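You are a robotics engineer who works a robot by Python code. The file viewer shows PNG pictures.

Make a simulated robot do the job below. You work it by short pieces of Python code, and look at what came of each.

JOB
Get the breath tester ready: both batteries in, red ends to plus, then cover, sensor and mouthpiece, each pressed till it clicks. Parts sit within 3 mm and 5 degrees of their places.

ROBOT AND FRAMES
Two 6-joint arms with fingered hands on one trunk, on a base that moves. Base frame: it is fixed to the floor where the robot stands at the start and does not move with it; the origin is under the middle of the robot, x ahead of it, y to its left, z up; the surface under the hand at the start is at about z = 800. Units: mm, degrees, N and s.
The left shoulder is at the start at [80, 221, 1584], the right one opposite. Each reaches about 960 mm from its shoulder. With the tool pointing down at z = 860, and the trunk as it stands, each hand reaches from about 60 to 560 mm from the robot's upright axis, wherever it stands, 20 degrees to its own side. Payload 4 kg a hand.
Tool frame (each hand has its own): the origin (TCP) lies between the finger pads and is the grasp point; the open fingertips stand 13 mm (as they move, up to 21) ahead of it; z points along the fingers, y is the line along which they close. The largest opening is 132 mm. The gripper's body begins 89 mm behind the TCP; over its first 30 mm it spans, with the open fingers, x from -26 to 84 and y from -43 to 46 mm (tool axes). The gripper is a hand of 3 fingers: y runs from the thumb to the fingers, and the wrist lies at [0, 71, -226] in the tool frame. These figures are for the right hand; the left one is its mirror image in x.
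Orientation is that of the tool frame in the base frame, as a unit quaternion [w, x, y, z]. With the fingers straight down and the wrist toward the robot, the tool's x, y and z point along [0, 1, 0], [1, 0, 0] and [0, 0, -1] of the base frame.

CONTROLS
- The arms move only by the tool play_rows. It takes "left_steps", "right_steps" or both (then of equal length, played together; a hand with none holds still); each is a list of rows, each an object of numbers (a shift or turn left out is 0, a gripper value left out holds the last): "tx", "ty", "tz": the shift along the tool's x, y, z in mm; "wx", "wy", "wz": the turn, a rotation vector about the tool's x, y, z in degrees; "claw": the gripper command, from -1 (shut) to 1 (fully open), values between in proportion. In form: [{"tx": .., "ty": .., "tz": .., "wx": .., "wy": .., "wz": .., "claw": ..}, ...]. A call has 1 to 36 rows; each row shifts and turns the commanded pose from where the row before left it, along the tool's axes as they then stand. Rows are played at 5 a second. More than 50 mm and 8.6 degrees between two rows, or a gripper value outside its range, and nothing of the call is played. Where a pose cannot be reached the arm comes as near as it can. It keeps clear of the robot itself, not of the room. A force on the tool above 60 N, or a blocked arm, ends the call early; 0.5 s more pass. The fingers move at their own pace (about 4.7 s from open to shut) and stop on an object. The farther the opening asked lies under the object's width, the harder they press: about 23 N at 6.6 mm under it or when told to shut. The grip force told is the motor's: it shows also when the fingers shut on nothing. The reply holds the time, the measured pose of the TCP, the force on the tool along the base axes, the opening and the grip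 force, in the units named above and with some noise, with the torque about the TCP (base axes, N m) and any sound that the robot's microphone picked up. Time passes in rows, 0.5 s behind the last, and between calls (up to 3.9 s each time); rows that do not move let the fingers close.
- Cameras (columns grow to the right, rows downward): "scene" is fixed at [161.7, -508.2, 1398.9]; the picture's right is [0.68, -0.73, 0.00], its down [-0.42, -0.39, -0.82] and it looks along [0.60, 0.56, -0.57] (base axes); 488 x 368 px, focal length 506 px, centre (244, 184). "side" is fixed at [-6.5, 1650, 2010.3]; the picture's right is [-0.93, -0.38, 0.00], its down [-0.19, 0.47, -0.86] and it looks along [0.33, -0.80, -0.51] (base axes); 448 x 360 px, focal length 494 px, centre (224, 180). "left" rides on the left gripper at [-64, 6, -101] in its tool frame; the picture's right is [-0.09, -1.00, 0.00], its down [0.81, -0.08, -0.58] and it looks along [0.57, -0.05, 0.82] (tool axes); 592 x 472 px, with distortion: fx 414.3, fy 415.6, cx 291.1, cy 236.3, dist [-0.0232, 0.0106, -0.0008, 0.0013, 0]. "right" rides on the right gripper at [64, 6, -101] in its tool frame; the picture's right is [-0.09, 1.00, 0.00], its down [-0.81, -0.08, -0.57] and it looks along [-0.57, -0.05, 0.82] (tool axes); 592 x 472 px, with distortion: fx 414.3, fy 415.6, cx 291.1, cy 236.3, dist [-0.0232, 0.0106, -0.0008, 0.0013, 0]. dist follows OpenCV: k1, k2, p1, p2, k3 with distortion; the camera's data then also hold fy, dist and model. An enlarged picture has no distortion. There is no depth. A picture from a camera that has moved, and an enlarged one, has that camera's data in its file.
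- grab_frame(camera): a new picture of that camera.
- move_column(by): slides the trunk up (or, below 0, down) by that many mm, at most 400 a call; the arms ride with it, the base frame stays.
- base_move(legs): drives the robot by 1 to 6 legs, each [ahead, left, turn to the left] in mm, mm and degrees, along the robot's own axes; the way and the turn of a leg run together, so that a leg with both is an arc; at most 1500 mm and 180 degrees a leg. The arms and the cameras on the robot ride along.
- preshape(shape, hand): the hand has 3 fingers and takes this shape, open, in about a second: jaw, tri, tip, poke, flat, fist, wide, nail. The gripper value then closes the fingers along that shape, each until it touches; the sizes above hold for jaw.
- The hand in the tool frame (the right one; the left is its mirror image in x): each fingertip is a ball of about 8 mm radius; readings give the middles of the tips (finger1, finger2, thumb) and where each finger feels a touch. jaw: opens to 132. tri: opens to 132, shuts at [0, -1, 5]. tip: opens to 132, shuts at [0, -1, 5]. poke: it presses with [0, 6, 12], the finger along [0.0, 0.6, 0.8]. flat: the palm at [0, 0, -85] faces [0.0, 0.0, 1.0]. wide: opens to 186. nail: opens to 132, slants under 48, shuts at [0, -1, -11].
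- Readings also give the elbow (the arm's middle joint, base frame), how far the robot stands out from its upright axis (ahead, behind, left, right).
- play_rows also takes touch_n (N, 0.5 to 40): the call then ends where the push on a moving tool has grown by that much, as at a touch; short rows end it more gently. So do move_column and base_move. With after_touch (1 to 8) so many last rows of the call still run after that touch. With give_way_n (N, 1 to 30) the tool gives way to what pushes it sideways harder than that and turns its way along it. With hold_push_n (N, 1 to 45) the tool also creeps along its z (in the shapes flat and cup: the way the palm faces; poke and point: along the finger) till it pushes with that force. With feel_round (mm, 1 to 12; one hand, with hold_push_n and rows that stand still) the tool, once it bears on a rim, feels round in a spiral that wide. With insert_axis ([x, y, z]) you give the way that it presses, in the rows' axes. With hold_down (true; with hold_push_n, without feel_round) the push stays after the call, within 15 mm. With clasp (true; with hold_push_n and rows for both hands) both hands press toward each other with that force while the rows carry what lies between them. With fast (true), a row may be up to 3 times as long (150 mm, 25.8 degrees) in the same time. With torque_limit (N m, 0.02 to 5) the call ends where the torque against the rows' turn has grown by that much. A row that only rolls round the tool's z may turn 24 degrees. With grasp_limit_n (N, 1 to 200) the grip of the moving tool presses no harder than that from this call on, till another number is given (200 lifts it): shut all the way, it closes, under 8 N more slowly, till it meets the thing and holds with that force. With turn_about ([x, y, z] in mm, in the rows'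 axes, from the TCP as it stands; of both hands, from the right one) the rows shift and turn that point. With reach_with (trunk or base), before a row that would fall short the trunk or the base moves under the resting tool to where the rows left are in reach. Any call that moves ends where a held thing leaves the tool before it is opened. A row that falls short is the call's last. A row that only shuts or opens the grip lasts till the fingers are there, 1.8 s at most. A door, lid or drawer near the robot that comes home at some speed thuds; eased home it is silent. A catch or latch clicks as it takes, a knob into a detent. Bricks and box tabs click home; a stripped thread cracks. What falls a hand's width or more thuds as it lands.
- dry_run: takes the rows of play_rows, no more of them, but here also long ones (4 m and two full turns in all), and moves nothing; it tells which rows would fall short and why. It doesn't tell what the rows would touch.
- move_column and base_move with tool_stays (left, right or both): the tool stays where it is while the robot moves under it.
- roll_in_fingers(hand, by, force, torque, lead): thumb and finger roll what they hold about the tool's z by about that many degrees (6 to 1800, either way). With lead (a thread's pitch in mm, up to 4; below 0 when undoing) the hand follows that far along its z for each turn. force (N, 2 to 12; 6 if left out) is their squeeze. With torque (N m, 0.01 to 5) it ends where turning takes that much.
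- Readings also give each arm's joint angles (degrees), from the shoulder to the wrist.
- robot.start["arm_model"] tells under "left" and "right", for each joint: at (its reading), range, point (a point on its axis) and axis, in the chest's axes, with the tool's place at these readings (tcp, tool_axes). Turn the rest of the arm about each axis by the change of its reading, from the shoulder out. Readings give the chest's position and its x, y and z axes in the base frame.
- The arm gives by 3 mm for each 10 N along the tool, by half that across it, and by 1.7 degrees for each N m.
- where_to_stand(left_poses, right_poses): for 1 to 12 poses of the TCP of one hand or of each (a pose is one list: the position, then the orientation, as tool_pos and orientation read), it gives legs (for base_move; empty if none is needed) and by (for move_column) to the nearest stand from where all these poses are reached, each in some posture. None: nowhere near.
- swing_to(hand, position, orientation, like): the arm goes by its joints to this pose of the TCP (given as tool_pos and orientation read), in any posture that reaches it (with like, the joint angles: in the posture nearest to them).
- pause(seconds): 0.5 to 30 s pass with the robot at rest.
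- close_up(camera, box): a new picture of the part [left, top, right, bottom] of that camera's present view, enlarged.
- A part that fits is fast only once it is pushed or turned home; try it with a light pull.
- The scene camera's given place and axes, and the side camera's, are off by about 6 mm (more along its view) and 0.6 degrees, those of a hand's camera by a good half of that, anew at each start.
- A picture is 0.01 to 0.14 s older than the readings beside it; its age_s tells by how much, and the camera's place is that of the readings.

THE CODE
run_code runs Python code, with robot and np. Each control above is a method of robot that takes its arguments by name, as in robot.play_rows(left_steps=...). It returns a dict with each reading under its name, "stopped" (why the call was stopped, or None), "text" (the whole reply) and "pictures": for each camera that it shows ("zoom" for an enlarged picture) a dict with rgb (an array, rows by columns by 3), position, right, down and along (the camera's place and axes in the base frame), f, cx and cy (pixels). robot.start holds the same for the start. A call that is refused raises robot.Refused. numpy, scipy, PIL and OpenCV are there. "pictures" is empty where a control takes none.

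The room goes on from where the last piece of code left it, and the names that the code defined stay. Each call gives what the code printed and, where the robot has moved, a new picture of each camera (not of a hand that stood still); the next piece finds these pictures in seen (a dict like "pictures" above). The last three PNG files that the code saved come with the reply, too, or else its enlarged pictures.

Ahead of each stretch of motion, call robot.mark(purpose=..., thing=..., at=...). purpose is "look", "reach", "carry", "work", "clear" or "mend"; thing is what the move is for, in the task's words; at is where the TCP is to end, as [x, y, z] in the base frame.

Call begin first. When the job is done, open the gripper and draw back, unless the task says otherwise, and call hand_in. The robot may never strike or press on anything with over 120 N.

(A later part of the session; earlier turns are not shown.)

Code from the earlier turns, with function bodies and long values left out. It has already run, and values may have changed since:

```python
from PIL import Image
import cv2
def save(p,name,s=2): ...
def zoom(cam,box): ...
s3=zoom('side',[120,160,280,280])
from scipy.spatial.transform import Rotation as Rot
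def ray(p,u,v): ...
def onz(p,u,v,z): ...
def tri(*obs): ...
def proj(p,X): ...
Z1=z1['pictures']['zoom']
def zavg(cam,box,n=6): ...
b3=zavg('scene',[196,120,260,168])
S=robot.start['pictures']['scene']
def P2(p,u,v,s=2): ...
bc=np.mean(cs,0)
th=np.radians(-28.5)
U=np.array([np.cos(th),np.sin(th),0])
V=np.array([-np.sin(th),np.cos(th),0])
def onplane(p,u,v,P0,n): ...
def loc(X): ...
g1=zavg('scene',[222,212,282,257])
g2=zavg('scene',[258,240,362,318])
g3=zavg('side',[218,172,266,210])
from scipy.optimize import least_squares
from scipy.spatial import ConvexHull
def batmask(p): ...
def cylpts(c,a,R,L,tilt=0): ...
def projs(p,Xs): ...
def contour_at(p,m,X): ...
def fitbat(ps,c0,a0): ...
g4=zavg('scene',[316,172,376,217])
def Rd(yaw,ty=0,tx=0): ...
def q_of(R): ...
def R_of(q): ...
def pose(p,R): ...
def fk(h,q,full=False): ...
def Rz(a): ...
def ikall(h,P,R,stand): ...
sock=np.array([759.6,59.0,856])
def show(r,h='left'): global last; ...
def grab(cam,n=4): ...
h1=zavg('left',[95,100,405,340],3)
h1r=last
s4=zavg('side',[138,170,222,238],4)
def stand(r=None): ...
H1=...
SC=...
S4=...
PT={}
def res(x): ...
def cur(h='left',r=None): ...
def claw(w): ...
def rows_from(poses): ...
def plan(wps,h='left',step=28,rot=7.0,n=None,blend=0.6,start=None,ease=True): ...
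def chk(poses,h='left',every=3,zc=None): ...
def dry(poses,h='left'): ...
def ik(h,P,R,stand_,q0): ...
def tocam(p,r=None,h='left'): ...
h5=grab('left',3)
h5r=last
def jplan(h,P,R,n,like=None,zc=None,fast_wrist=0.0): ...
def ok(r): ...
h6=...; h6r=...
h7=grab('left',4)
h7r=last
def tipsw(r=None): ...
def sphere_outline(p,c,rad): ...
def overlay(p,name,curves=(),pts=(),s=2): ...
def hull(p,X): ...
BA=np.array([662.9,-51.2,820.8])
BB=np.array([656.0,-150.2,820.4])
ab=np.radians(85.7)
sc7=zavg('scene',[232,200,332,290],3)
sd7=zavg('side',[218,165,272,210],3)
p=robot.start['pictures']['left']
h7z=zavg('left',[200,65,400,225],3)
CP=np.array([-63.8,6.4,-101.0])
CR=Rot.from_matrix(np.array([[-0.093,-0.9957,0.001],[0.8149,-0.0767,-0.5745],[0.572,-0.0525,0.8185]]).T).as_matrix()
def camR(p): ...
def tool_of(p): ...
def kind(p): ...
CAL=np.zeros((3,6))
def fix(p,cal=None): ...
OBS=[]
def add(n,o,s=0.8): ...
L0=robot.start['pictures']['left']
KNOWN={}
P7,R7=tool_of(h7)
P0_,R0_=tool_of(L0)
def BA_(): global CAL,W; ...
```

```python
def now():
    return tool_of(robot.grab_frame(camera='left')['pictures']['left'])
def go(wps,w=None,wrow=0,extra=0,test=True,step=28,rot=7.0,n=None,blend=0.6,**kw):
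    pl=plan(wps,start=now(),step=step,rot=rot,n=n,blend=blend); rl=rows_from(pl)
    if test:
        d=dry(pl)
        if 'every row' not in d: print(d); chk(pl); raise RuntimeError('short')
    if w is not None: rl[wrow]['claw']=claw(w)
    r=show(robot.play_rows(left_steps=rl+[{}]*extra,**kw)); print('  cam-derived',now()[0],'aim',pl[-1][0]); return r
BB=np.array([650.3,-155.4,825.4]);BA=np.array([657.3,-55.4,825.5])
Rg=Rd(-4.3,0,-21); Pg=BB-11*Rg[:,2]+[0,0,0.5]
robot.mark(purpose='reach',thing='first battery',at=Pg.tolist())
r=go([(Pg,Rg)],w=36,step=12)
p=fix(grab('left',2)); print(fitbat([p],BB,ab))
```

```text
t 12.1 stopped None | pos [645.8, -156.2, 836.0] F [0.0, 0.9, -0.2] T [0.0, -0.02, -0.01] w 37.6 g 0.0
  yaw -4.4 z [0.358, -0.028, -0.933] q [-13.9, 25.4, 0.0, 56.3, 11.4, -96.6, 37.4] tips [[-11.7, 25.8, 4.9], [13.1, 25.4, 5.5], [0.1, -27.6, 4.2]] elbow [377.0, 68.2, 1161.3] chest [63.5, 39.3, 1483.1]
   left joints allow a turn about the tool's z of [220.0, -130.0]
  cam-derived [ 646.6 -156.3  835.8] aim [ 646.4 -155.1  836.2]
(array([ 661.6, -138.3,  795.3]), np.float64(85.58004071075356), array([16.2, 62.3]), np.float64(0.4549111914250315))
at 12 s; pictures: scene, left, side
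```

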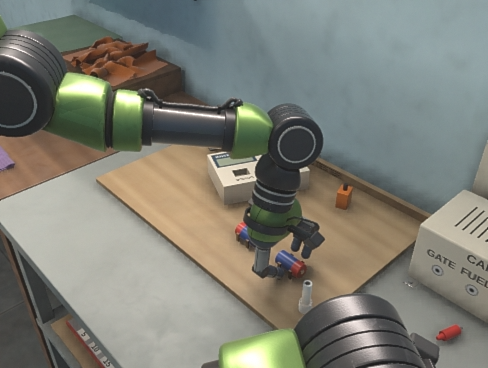

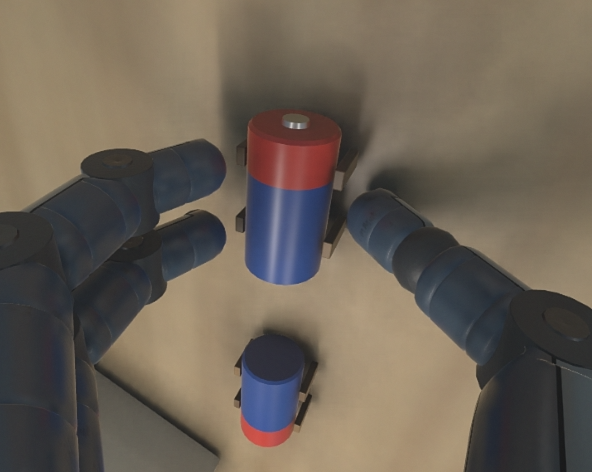

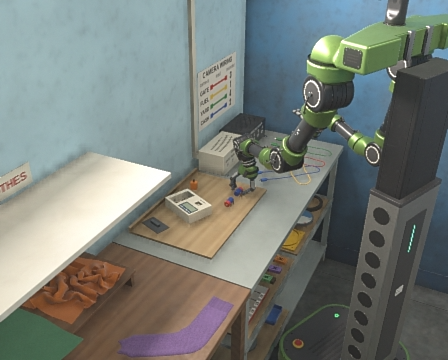

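```python
def tipsn():
    P,R=now(); t=np.array(last['left_fingertips']); t[:,0]=[-12,12,0]; return t@R.T+P
ps=[fix(grab('left',2)),fix(zavg('scene',[245,225,325,290],3)),fix(zavg('side',[222,172,262,205],3))]
for p,nm in zip(ps,'abc'):
    overlay(p,nm+'.png',[sphere_outline(p,c,8) for c in tipsn()]+[hull(p,cylpts(BB+[0,1,0],ab,13,48))],[proj(p,x) for k,x in W.items() if k[0] in 'AB'])
```

```text
at 12 s; pictures: a.png, b.png, c.png
```

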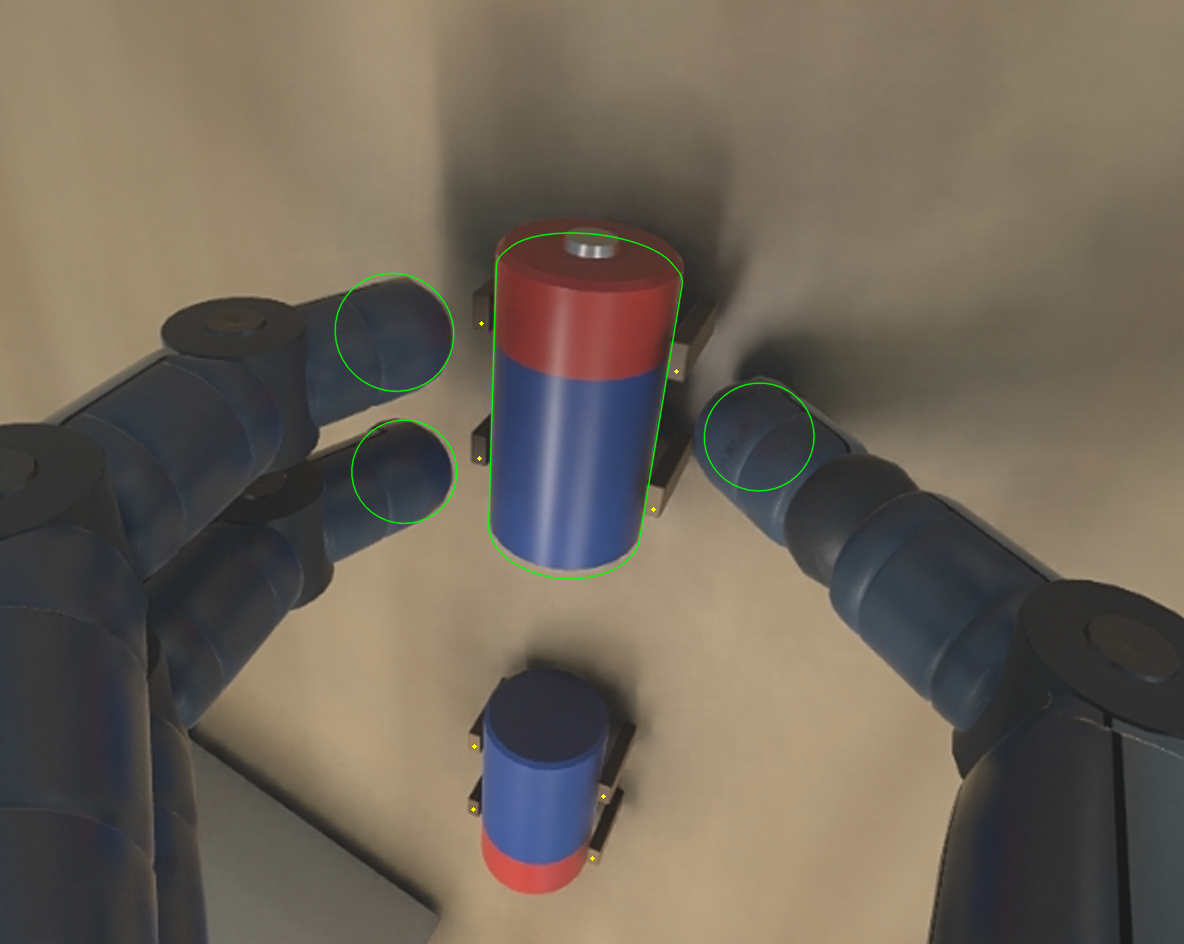

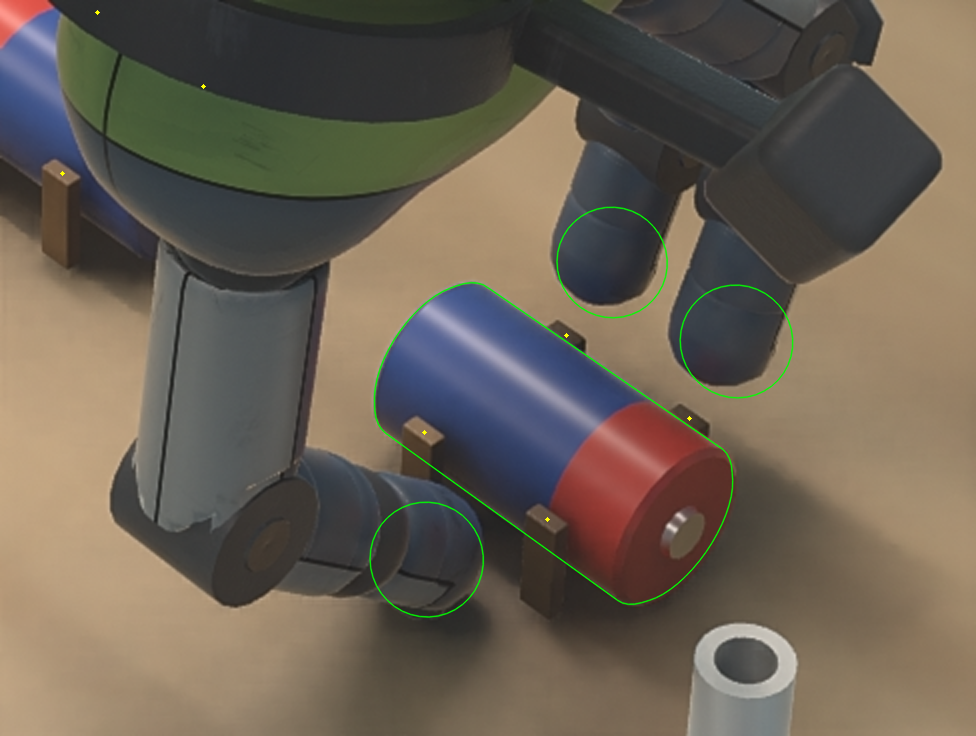

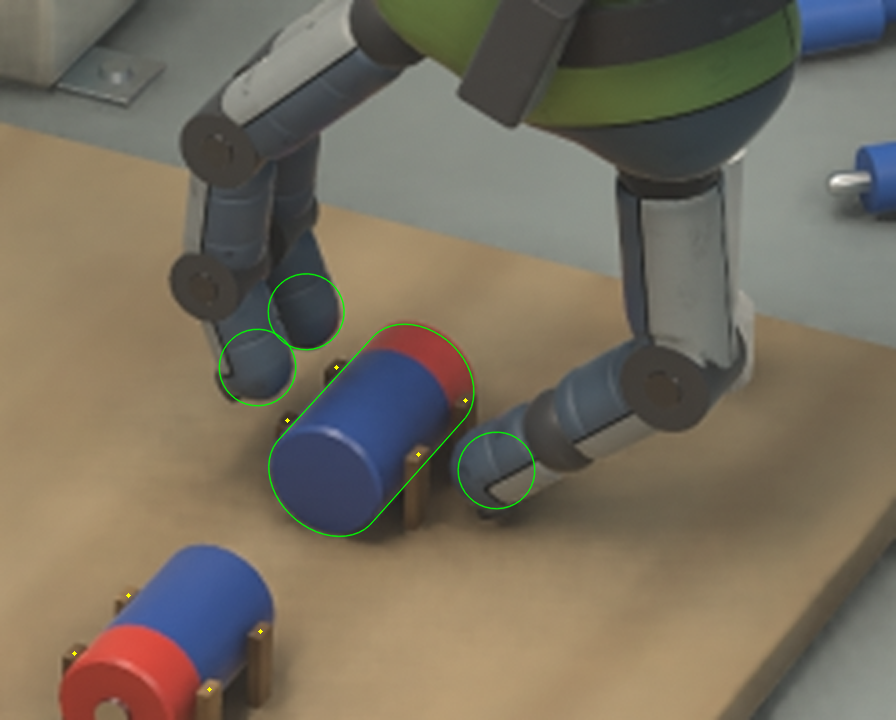

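```python
r=show(robot.play_rows(left_steps=[{'claw':-1},{}],grasp_limit_n=12))
ps=[fix(grab('left',2)),fix(zavg('side',[222,172,262,205],3))]
for p,nm in zip(ps,'abc'):
    overlay(p,nm+'.png',[sphere_outline(p,c,8) for c in tipsn()]+[hull(p,cylpts(BB+[0,1,0],ab,13,48))],[proj(p,x) for k,x in W.items() if k[0] in 'AB'])
```

```text
t 13.7 stopped None | pos [645.8, -156.1, 836.0] F [0.8, 0.1, 0.4] T [0.0, 0.02, 0.02] w 21.6 g 11.9
  yaw -4.3 z [0.359, -0.026, -0.933] q [-13.9, 25.4, 0.0, 56.4, 11.5, -96.6, 37.4] tips [[-11.7, 17.0, 4.7], [11.8, 17.0, 5.1], [-0.4, -17.4, 2.4]] elbow [378.0, 70.4, 1160.3] chest [63.5, 39.3, 1483.2]
   left_mean force [0.06, -0.2, 0.37]
   left_touch [[-11.4, 13.2, 8.4], [10.6, 13.1, 9.4], [-0.4, -11.4, 6.4]]
   right_mean force [-0.06, -0.24, 0.07]
   left joints allow a turn about the tool's z of [220.0, -130.0]
at 14 s; pictures: scene, left, side, a.png, b.png
```

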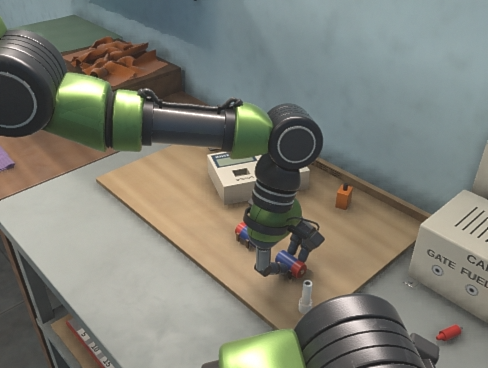

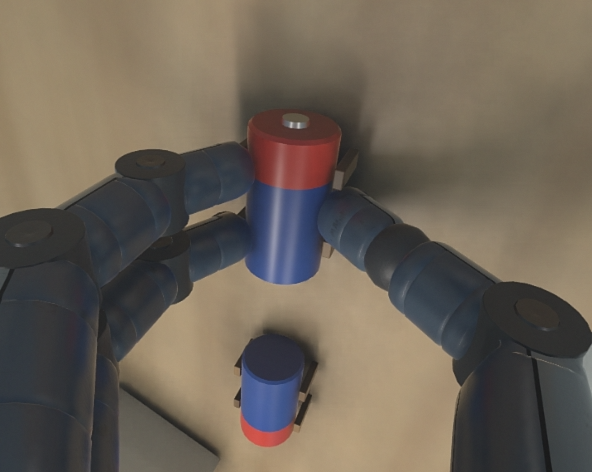

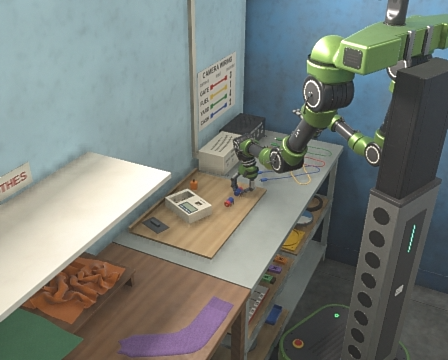

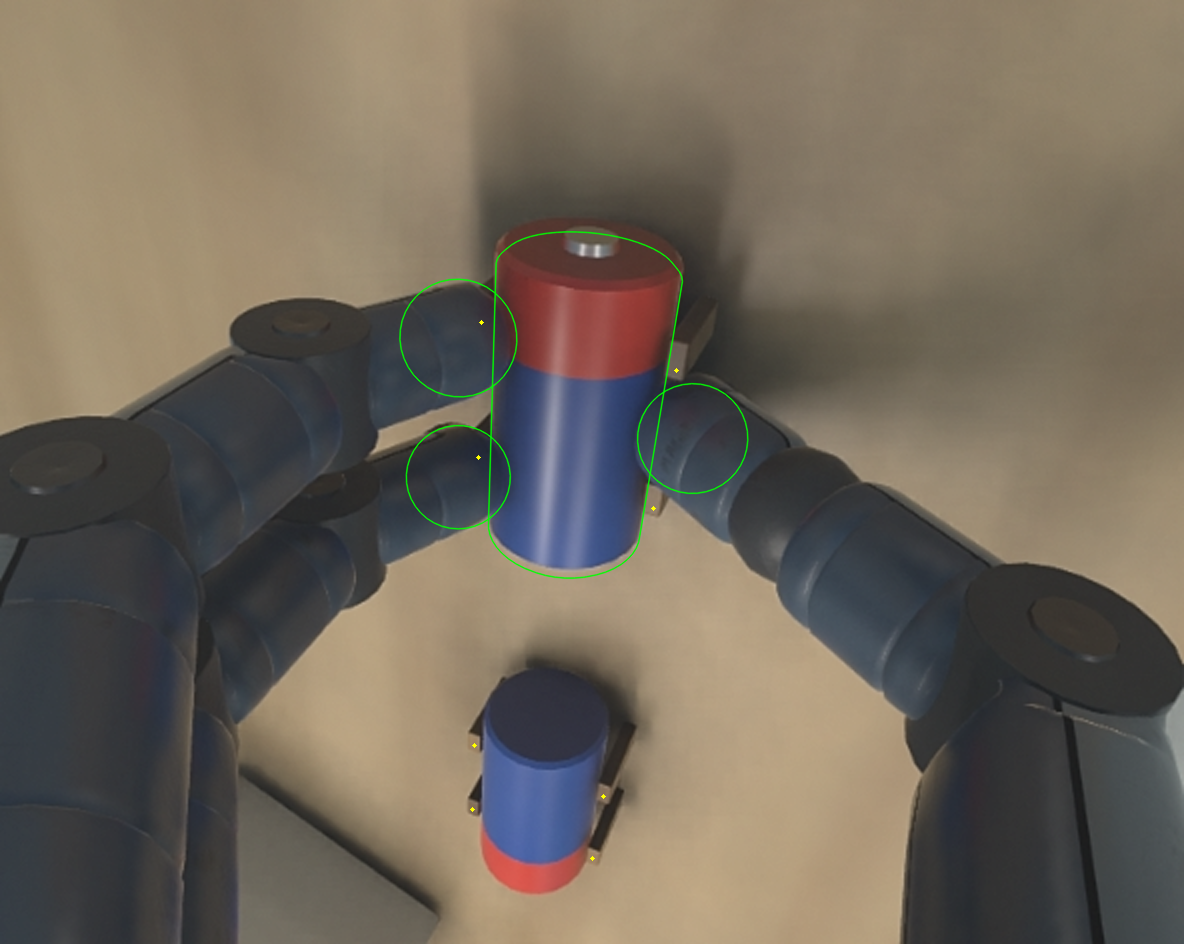

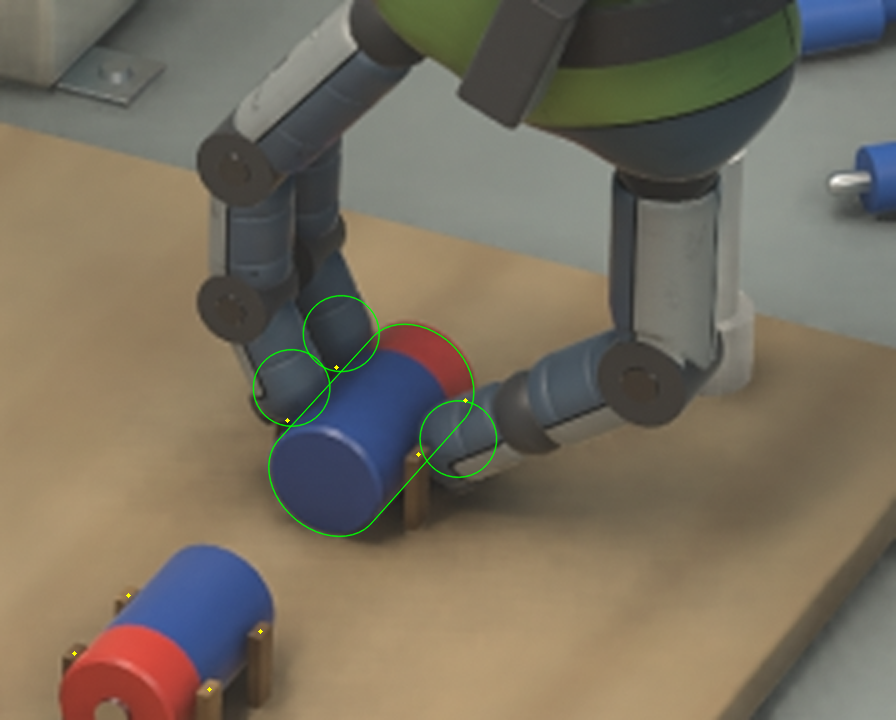

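```python
def tframe():
    global bc,U,V,th,sock
    bc=np.mean([W[k] for k in('bay_f','bay_l','bay_n','bay_r')],0); sock=np.mean([W[k] for k in('s1','s2','s3','s4')],0)
    u=(W['top_right']-W['top_near'])+(W['top_far']-W['top_FL']); v=(W['top_far']-W['top_right'])+(W['top_FL']-W['top_near'])
    a=[np.degrees(np.arctan2(u[1],u[0])),np.degrees(np.arctan2(v[1],v[0]))-90]; th=np.mean(a); U=Rz(th)[:,0];V=Rz(th)[:,1]; print(bc,sock,a)
tframe()
zseat=bc[2]-32.8+13
far=bc+V*22.4;near=bc-V*22.4;far[2]=near[2]=zseat
Rp=Rd(th-90,0,14); Pp=far-11*Rp[:,2]
P,R=now()
wps=[(P+[0,0,60],R),([750,-75,940],Rd(-60,0,-10)),(Pp+[0,0,95],Rp)]
pl=plan(wps,start=(P+[0,0,24],R)); chk(pl); print(dry([(P,R)]+pl))
robot.mark(purpose='carry',thing='first battery',at=Pp.tolist())
r=go([(P+[0,0,24],R)],step=10,test=False)
```

```text
[842.2  35.  860.1] [754.4  55.4 860.1] [np.float64(-28.608952321161155), np.float64(-28.605216457362403)]
0 [ 647. -156.  860.] [ -13.   26.    0.   59.   12. -100.   38.] 0.0 [ 379.   69. 1164.]
3 [ 661. -145.  902.] [ -11.   27.    0.   65.    9. -110.   29.] 0.0 [ 387.   72. 1166.]
6 [ 698. -116.  918.] [  -6.   32.    0.   59.   -0. -115.    3.] 2.4 [ 420.   70. 1185.]
7 [ 710. -106.  923.] [  -5.   34.    0.   56.   -4. -115.   -6.] 4.6 [ 432.   69. 1194.]
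8 [723. -96. 928.] [  -4.   36.    0.   53.   -8. -115.  -15.] 4.1 [ 444.   67. 1204.]
9 [735. -87. 934.] [  -3.   38.    0.   51.  -12. -115.  -24.] 1.0 [ 455.   67. 1213.]
12 [770. -50. 941.] [  -0.   44.    0.   41.  -25. -109.  -45.] 0.0 [ 482.   63. 1239.]
15 [802.  -9. 943.] [  1.  46.   0.  35. -39. -99. -62.] 0.0 [ 494.   64. 1253.]
18 [835.  32. 945.] [  3.  45.   0.  35. -50. -88. -77.] 0.0 [ 495.   74. 1247.]
20 [852.  52. 946.] [  4.  44.   0.  37. -55. -81. -85.] 0.0 [ 491.   82. 1239.]
left hand would fall short: row 7, 8, 9, 10, 11, 12, 13, 14, 15, 16, 17, 18, 19, 20 (row 7: joint 5 at its end (1 is at the shoulder); short by 13.0 mm and 5.0 degrees; another posture of the arm reaches the last pose; with reach_with the robot looks for a place from which the rows are in reach)
t 14.8 stopped stopped in row 4 (left hand): the held thing left the tool; the commanded pose is now the measured one | pos [645.8, -156.2, 858.8] F [-0.6, 0.6, 0.2] T [0.02, 0.01, 0.0] w 10.3 g 0.0
  yaw -4.3 z [0.359, -0.026, -0.933] q [-13.9, 24.4, 0.0, 61.7, 11.6, -101.0, 38.3] tips [[-12.3, 12.5, 4.6], [11.3, 13.1, 4.7], [-0.5, -14.1, 3.3]] elbow [376.7, 71.8, 1157.0] chest [63.6, 39.2, 1483.1]
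   left joints allow a turn about the tool's z of [220.0, -130.0]
   stopped in row 4 (left hand) the held thing left the tool; the commanded pose is now the measured one
  cam-derived [ 646.5 -155.8  858.6] aim [ 646.6 -156.1  859.8]
at 15 s; pictures: scene, left, side
```

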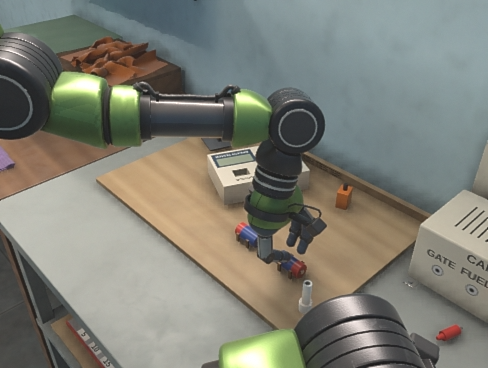

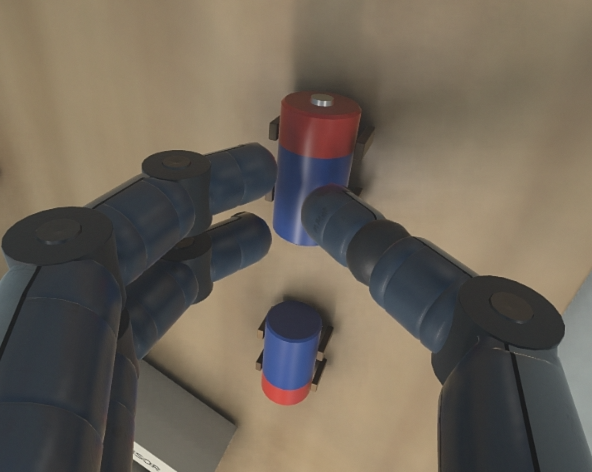

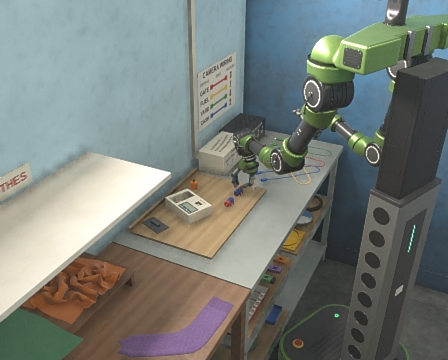

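```python
def fitbat_t(p,c0=(0,0,11),zfix=None,R=12.85,L=48.0):
    # battery in the tool frame from one hand picture (raw p)
    P,Rt=tool_of(p); q=fix(p); T=dict(q); T['position']=Rt.T@(q['position']-P)
    for k in('right','down','along'): T[k]=Rt.T@q[k]
    return T
hz=zavg('left',[200,70,440,262],3); save(hz,'a.png'); T=fitbat_t(hz)
sc8=zavg('scene',[245,215,325,290],3); sd8=zavg('side',[222,168,262,205],3)
for p,nm in zip([fix(sc8),fix(sd8)],'bc'):
    overlay(p,nm+'.png',[sphere_outline(p,c,8) for c in tipsn()]+[hull(p,cylpts(BB+[0,1,0],ab,13,48))],[proj(p,x) for k,x in W.items() if k[0] in 'AB'])
print(now()[0])
```

```text
[ 646.5 -155.8  858.6]
at 15 s; pictures: a.png, b.png, c.png
```

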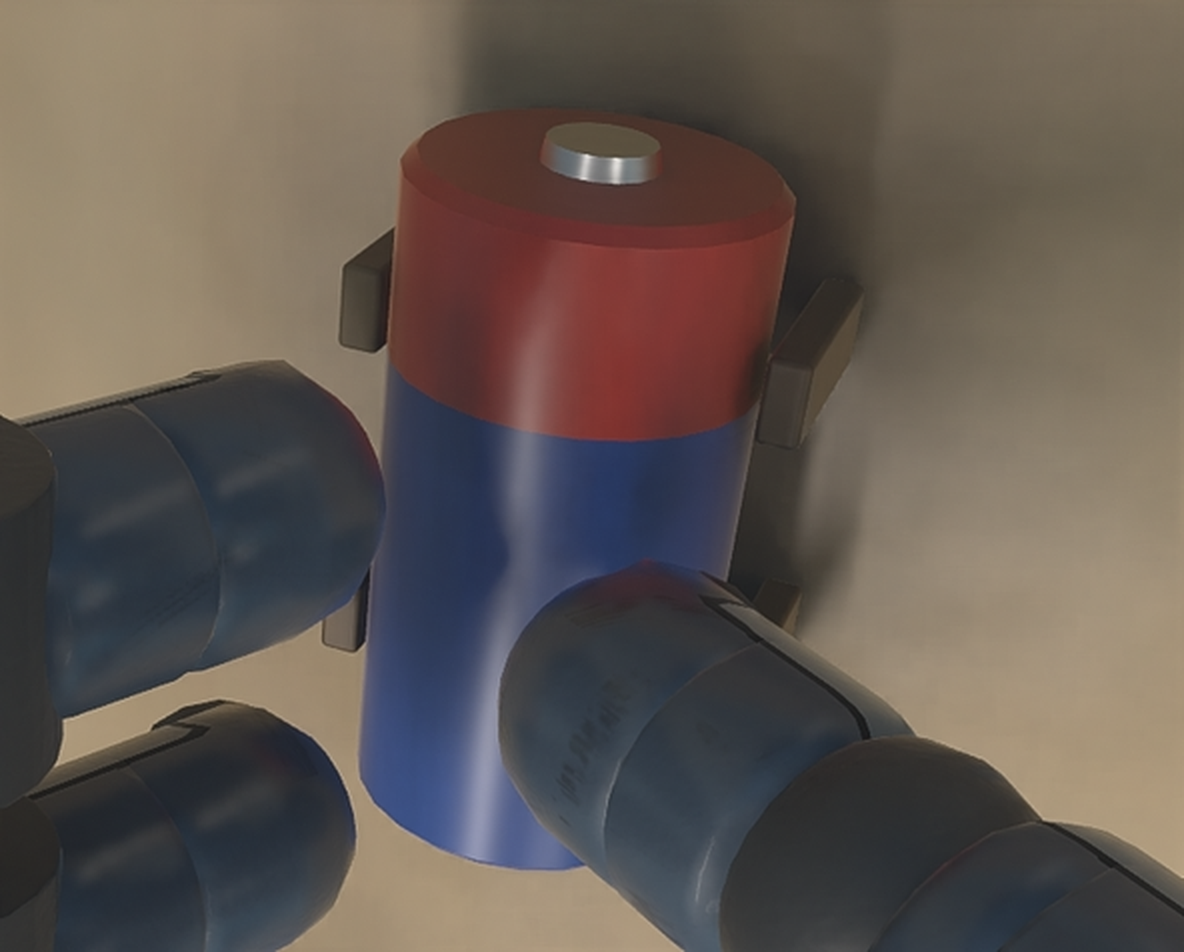

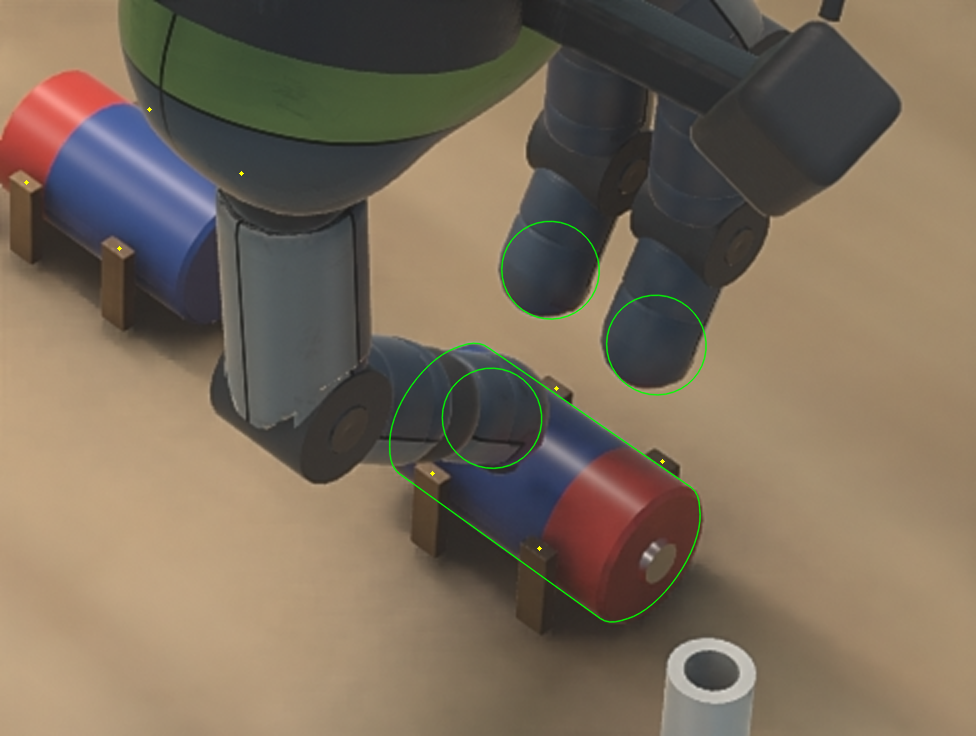

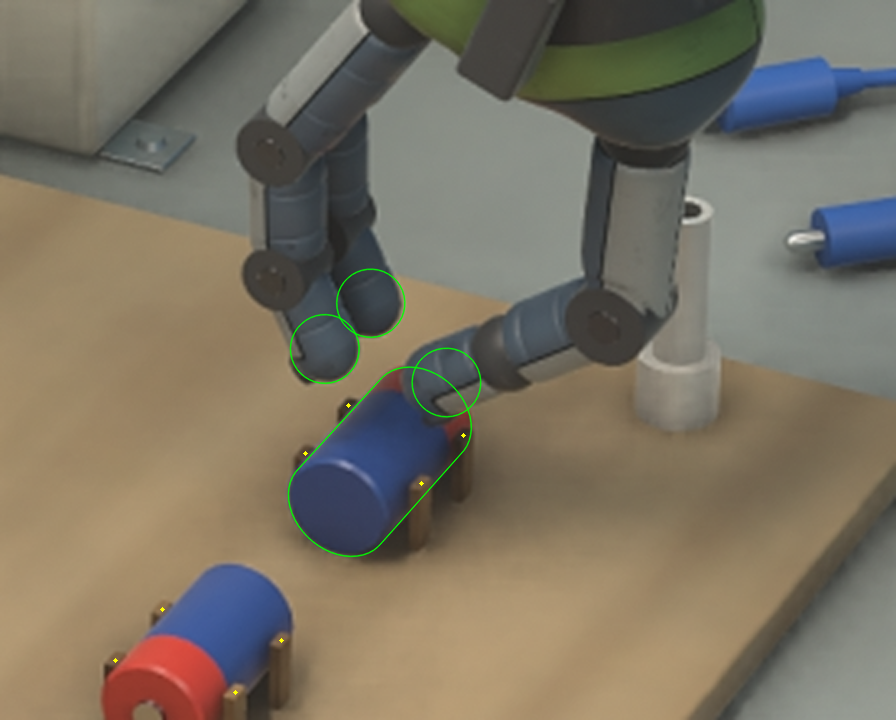

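```python
Rg=Rd(-4.3,0,-25); Pg=BB-8.0*Rg[:,2]+[0,-0.4,0]
robot.mark(purpose='mend',thing='first battery',at=Pg.tolist())
r=go([(Pg-14*Rg[:,2]+[3,0,6],Rg)],w=30,n=3)
r=go([(Pg-9*Rg[:,2],Rg),(Pg,Rg)],step=2.5,touch_n=2.0,test=False)
def views(extra=lambda p:[],boxes=([245,215,325,290],[222,168,262,205]),keys='AB'):
    global vs
    vs=[grab('left',2),zavg('scene',boxes[0],3),zavg('side',boxes[1],3)]
    for p,nm in zip(map(fix,vs),'abc'):
        overlay(p,nm+'.png',[sphere_outline(p,c,8) for c in tipsn()]+extra(p),[proj(p,x) for k,x in W.items() if k[0] in keys and k not in KNOWN])
views(lambda p:[hull(p,cylpts(BB+[0,1,0],ab,13,48))])
P,R=now(); print(R.T@(BB-P))
```

```text
t 15.9 stopped None | pos [643.6, -156.0, 852.8] F [0.3, -0.3, 0.3] T [0.01, -0.04, -0.03] w 29.4 g 0.1
  yaw -4.3 z [0.423, -0.037, -0.905] q [-15.0, 21.9, 0.0, 64.1, 9.5, -97.6, 38.9] tips [[-12.2, 22.4, 4.8], [12.8, 22.4, 4.3], [-0.1, -24.1, 4.3]] elbow [363.6, 79.4, 1149.3] chest [63.3, 39.4, 1483.1]
   left joints allow a turn about the tool's z of [220.0, -130.0]
  cam-derived [ 644.7 -154.9  852.7] aim [ 644.  -155.1  851.3]
t 18.4 stopped stopped in row 10 (left hand): the force on the tool changed by as much as was asked; the commanded pose now lies on the row's line, as far along as the tool got | pos [644.6, -155.8, 836.5] F [0.4, 0.1, 1.0] T [0.02, 0.02, 0.0] w 29.7 g 0.1
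  yaw -4.3 z [0.419, -0.035, -0.907] q [-15.0, 22.6, 0.0, 60.4, 9.5, -94.5, 38.4] tips [[-12.2, 22.4, 4.8], [12.8, 22.4, 4.3], [-0.1, -24.1, 4.3]] elbow [365.3, 78.2, 1150.8] chest [63.7, 39.3, 1483.1]
   left_touch [None, None, [3.7, -25.9, 14.7]]
   left joints allow a turn about the tool's z of [220.0, -120.0]
   stopped in row 10 (left hand) the force on the tool changed by as much as was asked; the commanded pose now lies on the row's line, as far along as the tool got
  cam-derived [ 644.8 -155.9  835.9] aim [ 646.9 -155.5  832.7]
[ 0.9  0.5 11.8]
at 18 s; pictures: scene, left, side, a.png, b.png, c.png
```

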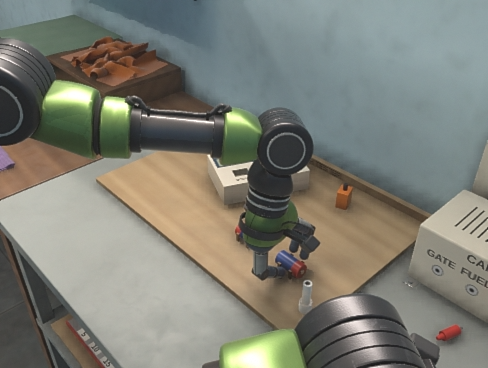

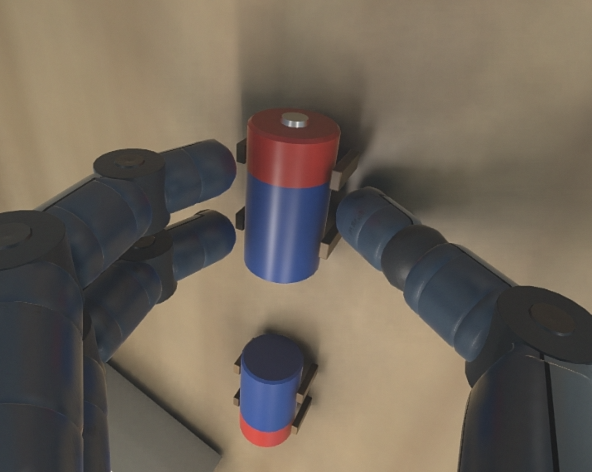

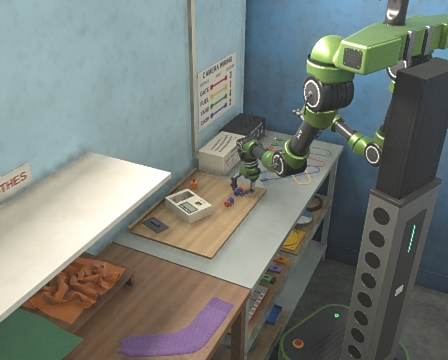

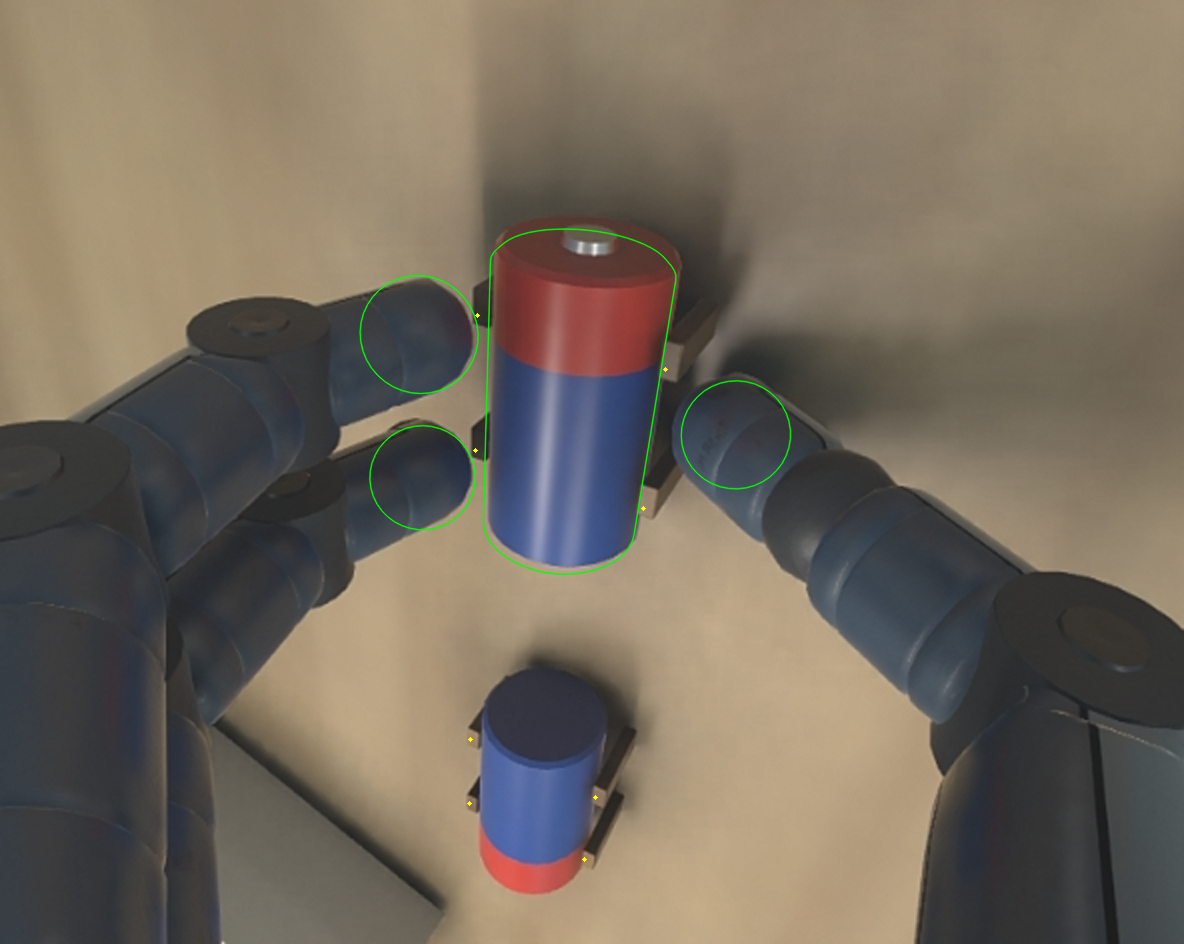

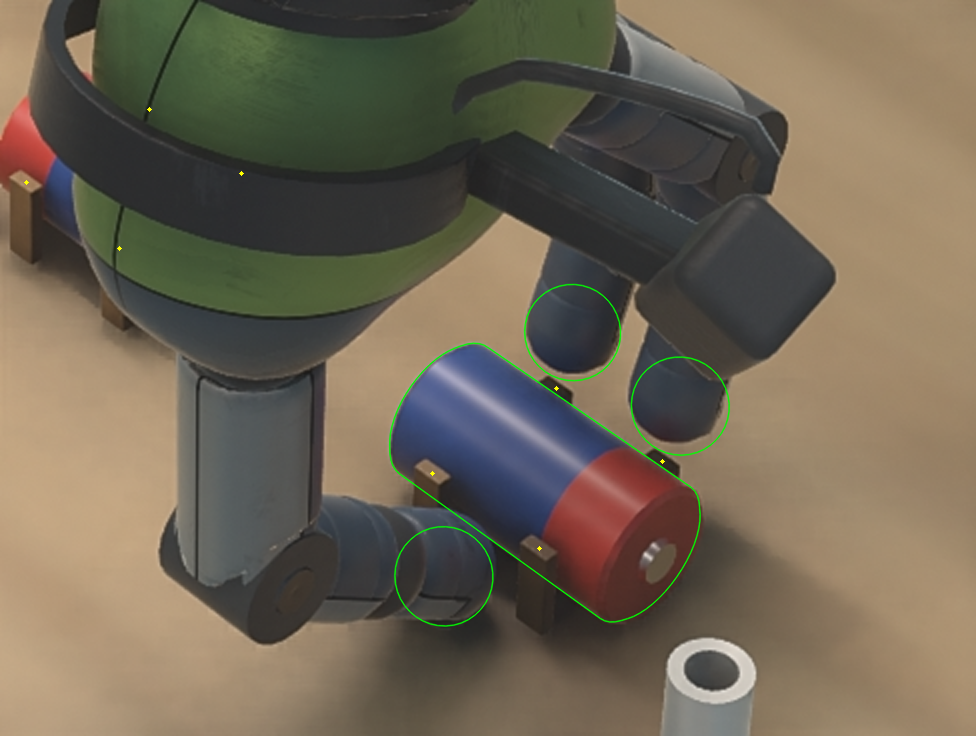

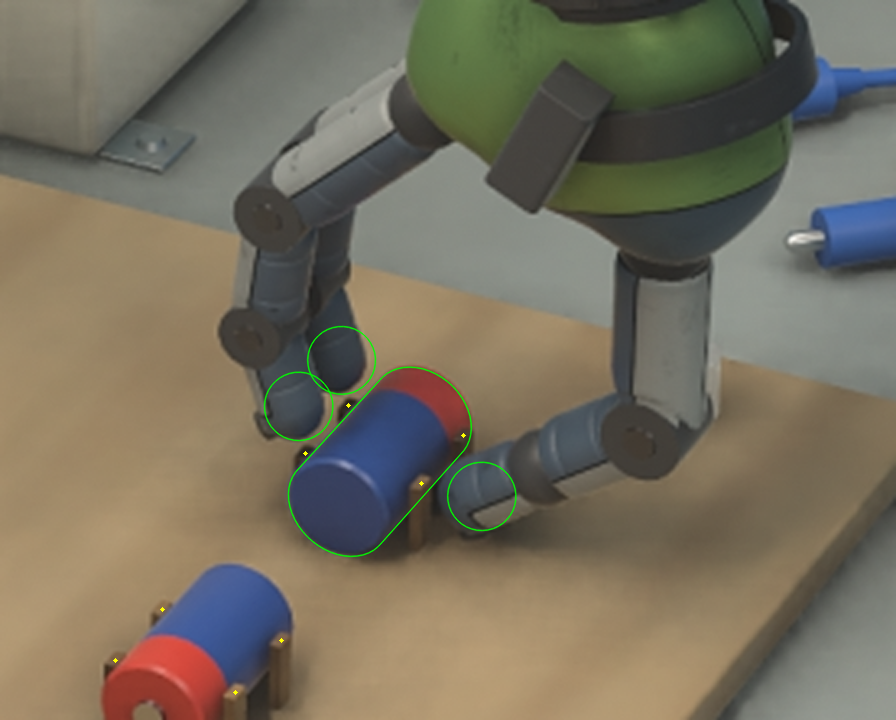

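```python
r=show(robot.play_rows(left_steps=[{'claw':claw(24.5),'tz':1.0,'wx':0.7},{'tz':1.2,'wx':0.8},{'claw':-1,'tz':0.7},{},{},{}],grasp_limit_n=10))
P,R=now(); print(R.T@(BB-P))
views(lambda p:[hull(p,cylpts(BB+[0,1,0],ab,13,48))])
```

```text
t 20.3 stopped None | pos [644.9, -156.5, 834.3] F [-0.1, -0.1, 2.0] T [0.04, -0.06, 0.01] w 22.0 g 10.3
  yaw -4.4 z [0.401, -0.026, -0.916] q [-14.8, 24.0, 0.0, 58.0, 9.8, -94.8, 38.2] tips [[-12.1, 18.3, 5.6], [11.5, 18.8, 5.7], [0.6, -17.6, 2.8]] elbow [374.5, 72.4, 1156.6] chest [63.1, 39.5, 1483.2]
   left_mean force [0.14, -0.02, 2.47]
   left_touch [[-11.9, 12.8, 6.6], [10.9, 11.7, 7.2], [0.3, -11.3, 6.3]]
   right_mean force [-0.32, 0.12, 0.17]
   left joints allow a turn about the tool's z of [220.0, -120.0]
[ 1.9  1.2 10.2]
at 20 s; pictures: scene, left, side, a.png, b.png, c.png
```

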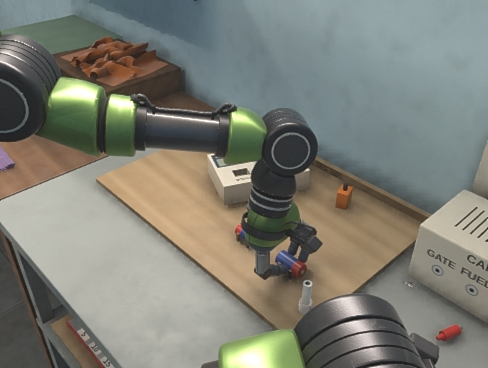

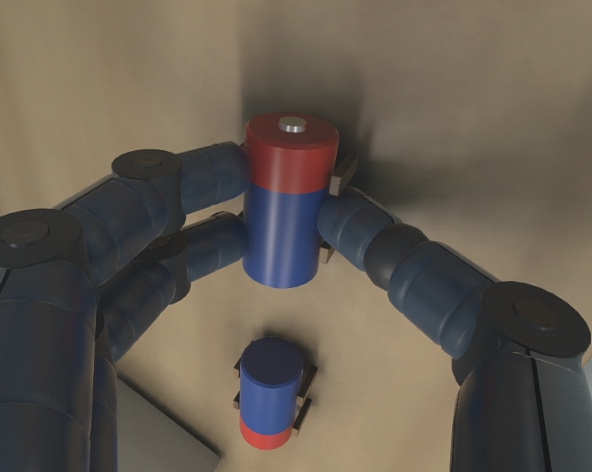

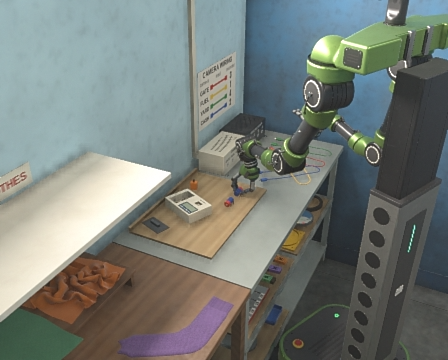

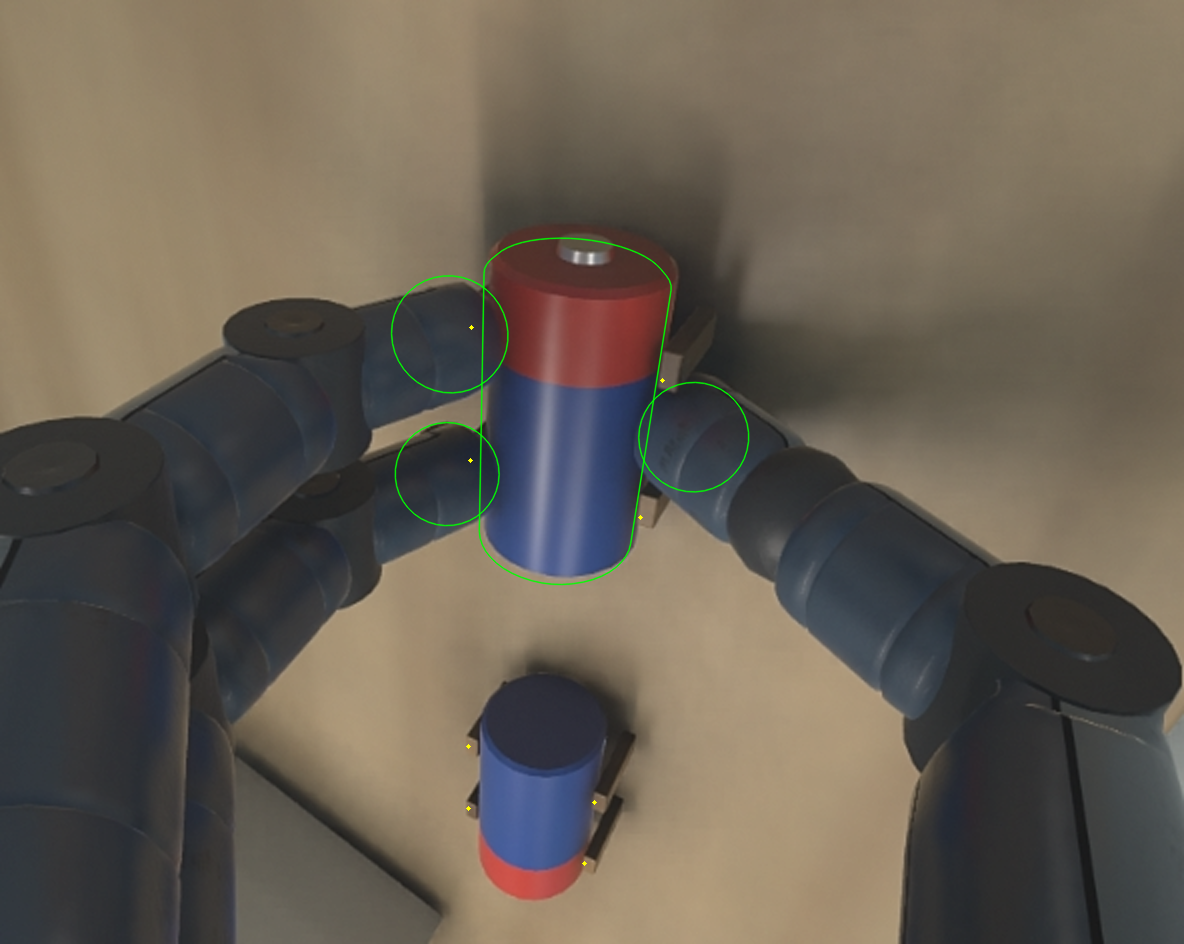

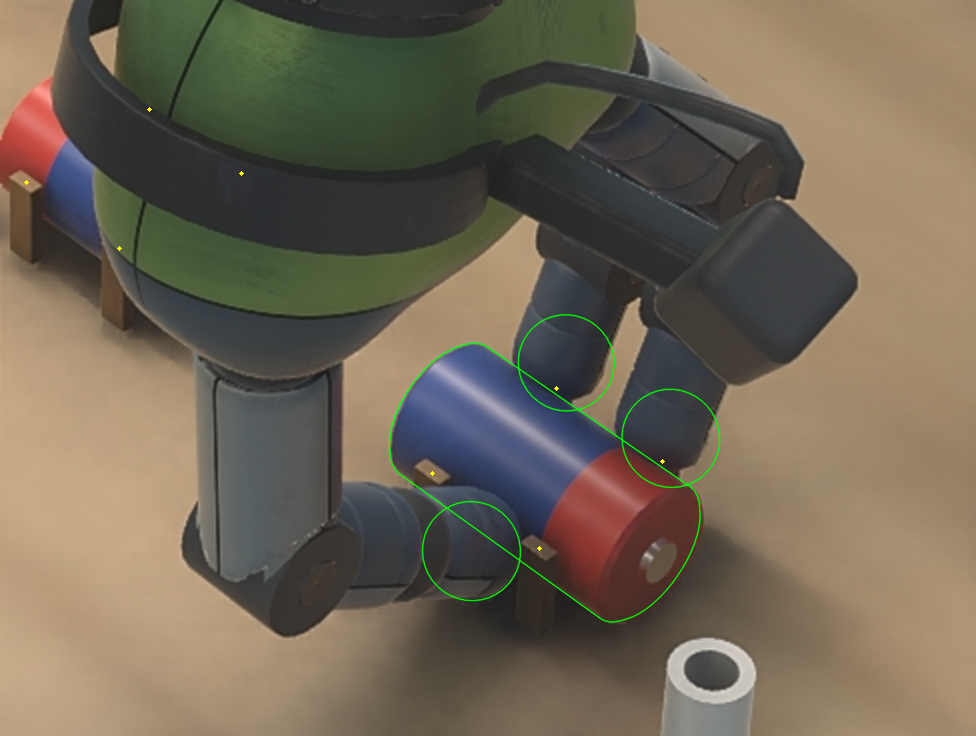

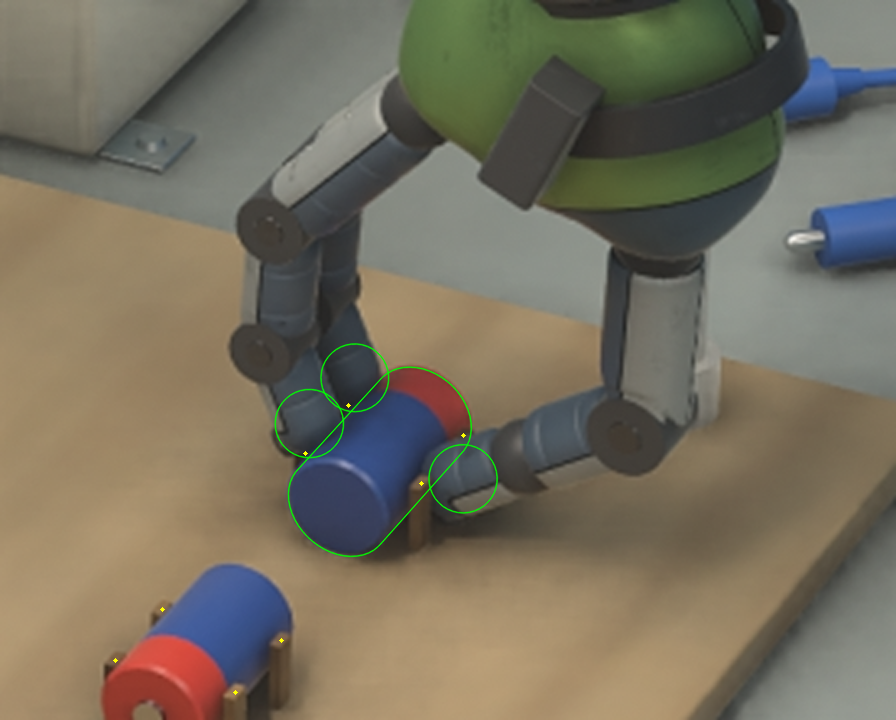

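```python
def wmove(d,n=1,extra=0,w=None,**kw):
    P,R=now(); t=R.T@np.array(d,float)/n
    rl=[dict(tx=float(t[0]),ty=float(t[1]),tz=float(t[2])) for i in range(n)]
    if w is not None: rl[0]['claw']=claw(w)
    return show(robot.play_rows(left_steps=rl+[{}]*extra,**kw))
robot.mark(purpose='carry',thing='first battery',at=Pp.tolist())
r=wmove([0,0,10],5,extra=2)
views(lambda p:[hull(p,cylpts(BB+[0,1,0],ab,13,48))])
```

```text
t 21.8 stopped None | pos [644.7, -155.3, 843.7] F [0.7, 0.0, -0.6] T [-0.01, -0.01, -0.02] w 21.1 g 10.2
  yaw -4.5 z [0.402, -0.025, -0.915] q [-14.8, 23.5, 0.0, 60.2, 9.9, -96.6, 38.5] tips [[-12.1, 18.3, 5.6], [11.6, 17.1, 5.3], [0.6, -17.6, 2.8]] elbow [371.1, 75.6, 1153.8] chest [63.5, 39.3, 1483.1]
   left_mean force [0.07, -0.17, -0.64]
   left_touch [[-12.1, 12.4, 6.7], [11.1, 11.4, 6.6], [-0.9, -12.7, 5.6]]
   right_mean force [0.13, 0.17, 0.3]
   left joints allow a turn about the tool's z of [220.0, -130.0]
at 22 s; pictures: scene, left, side, a.png, b.png, c.png
```

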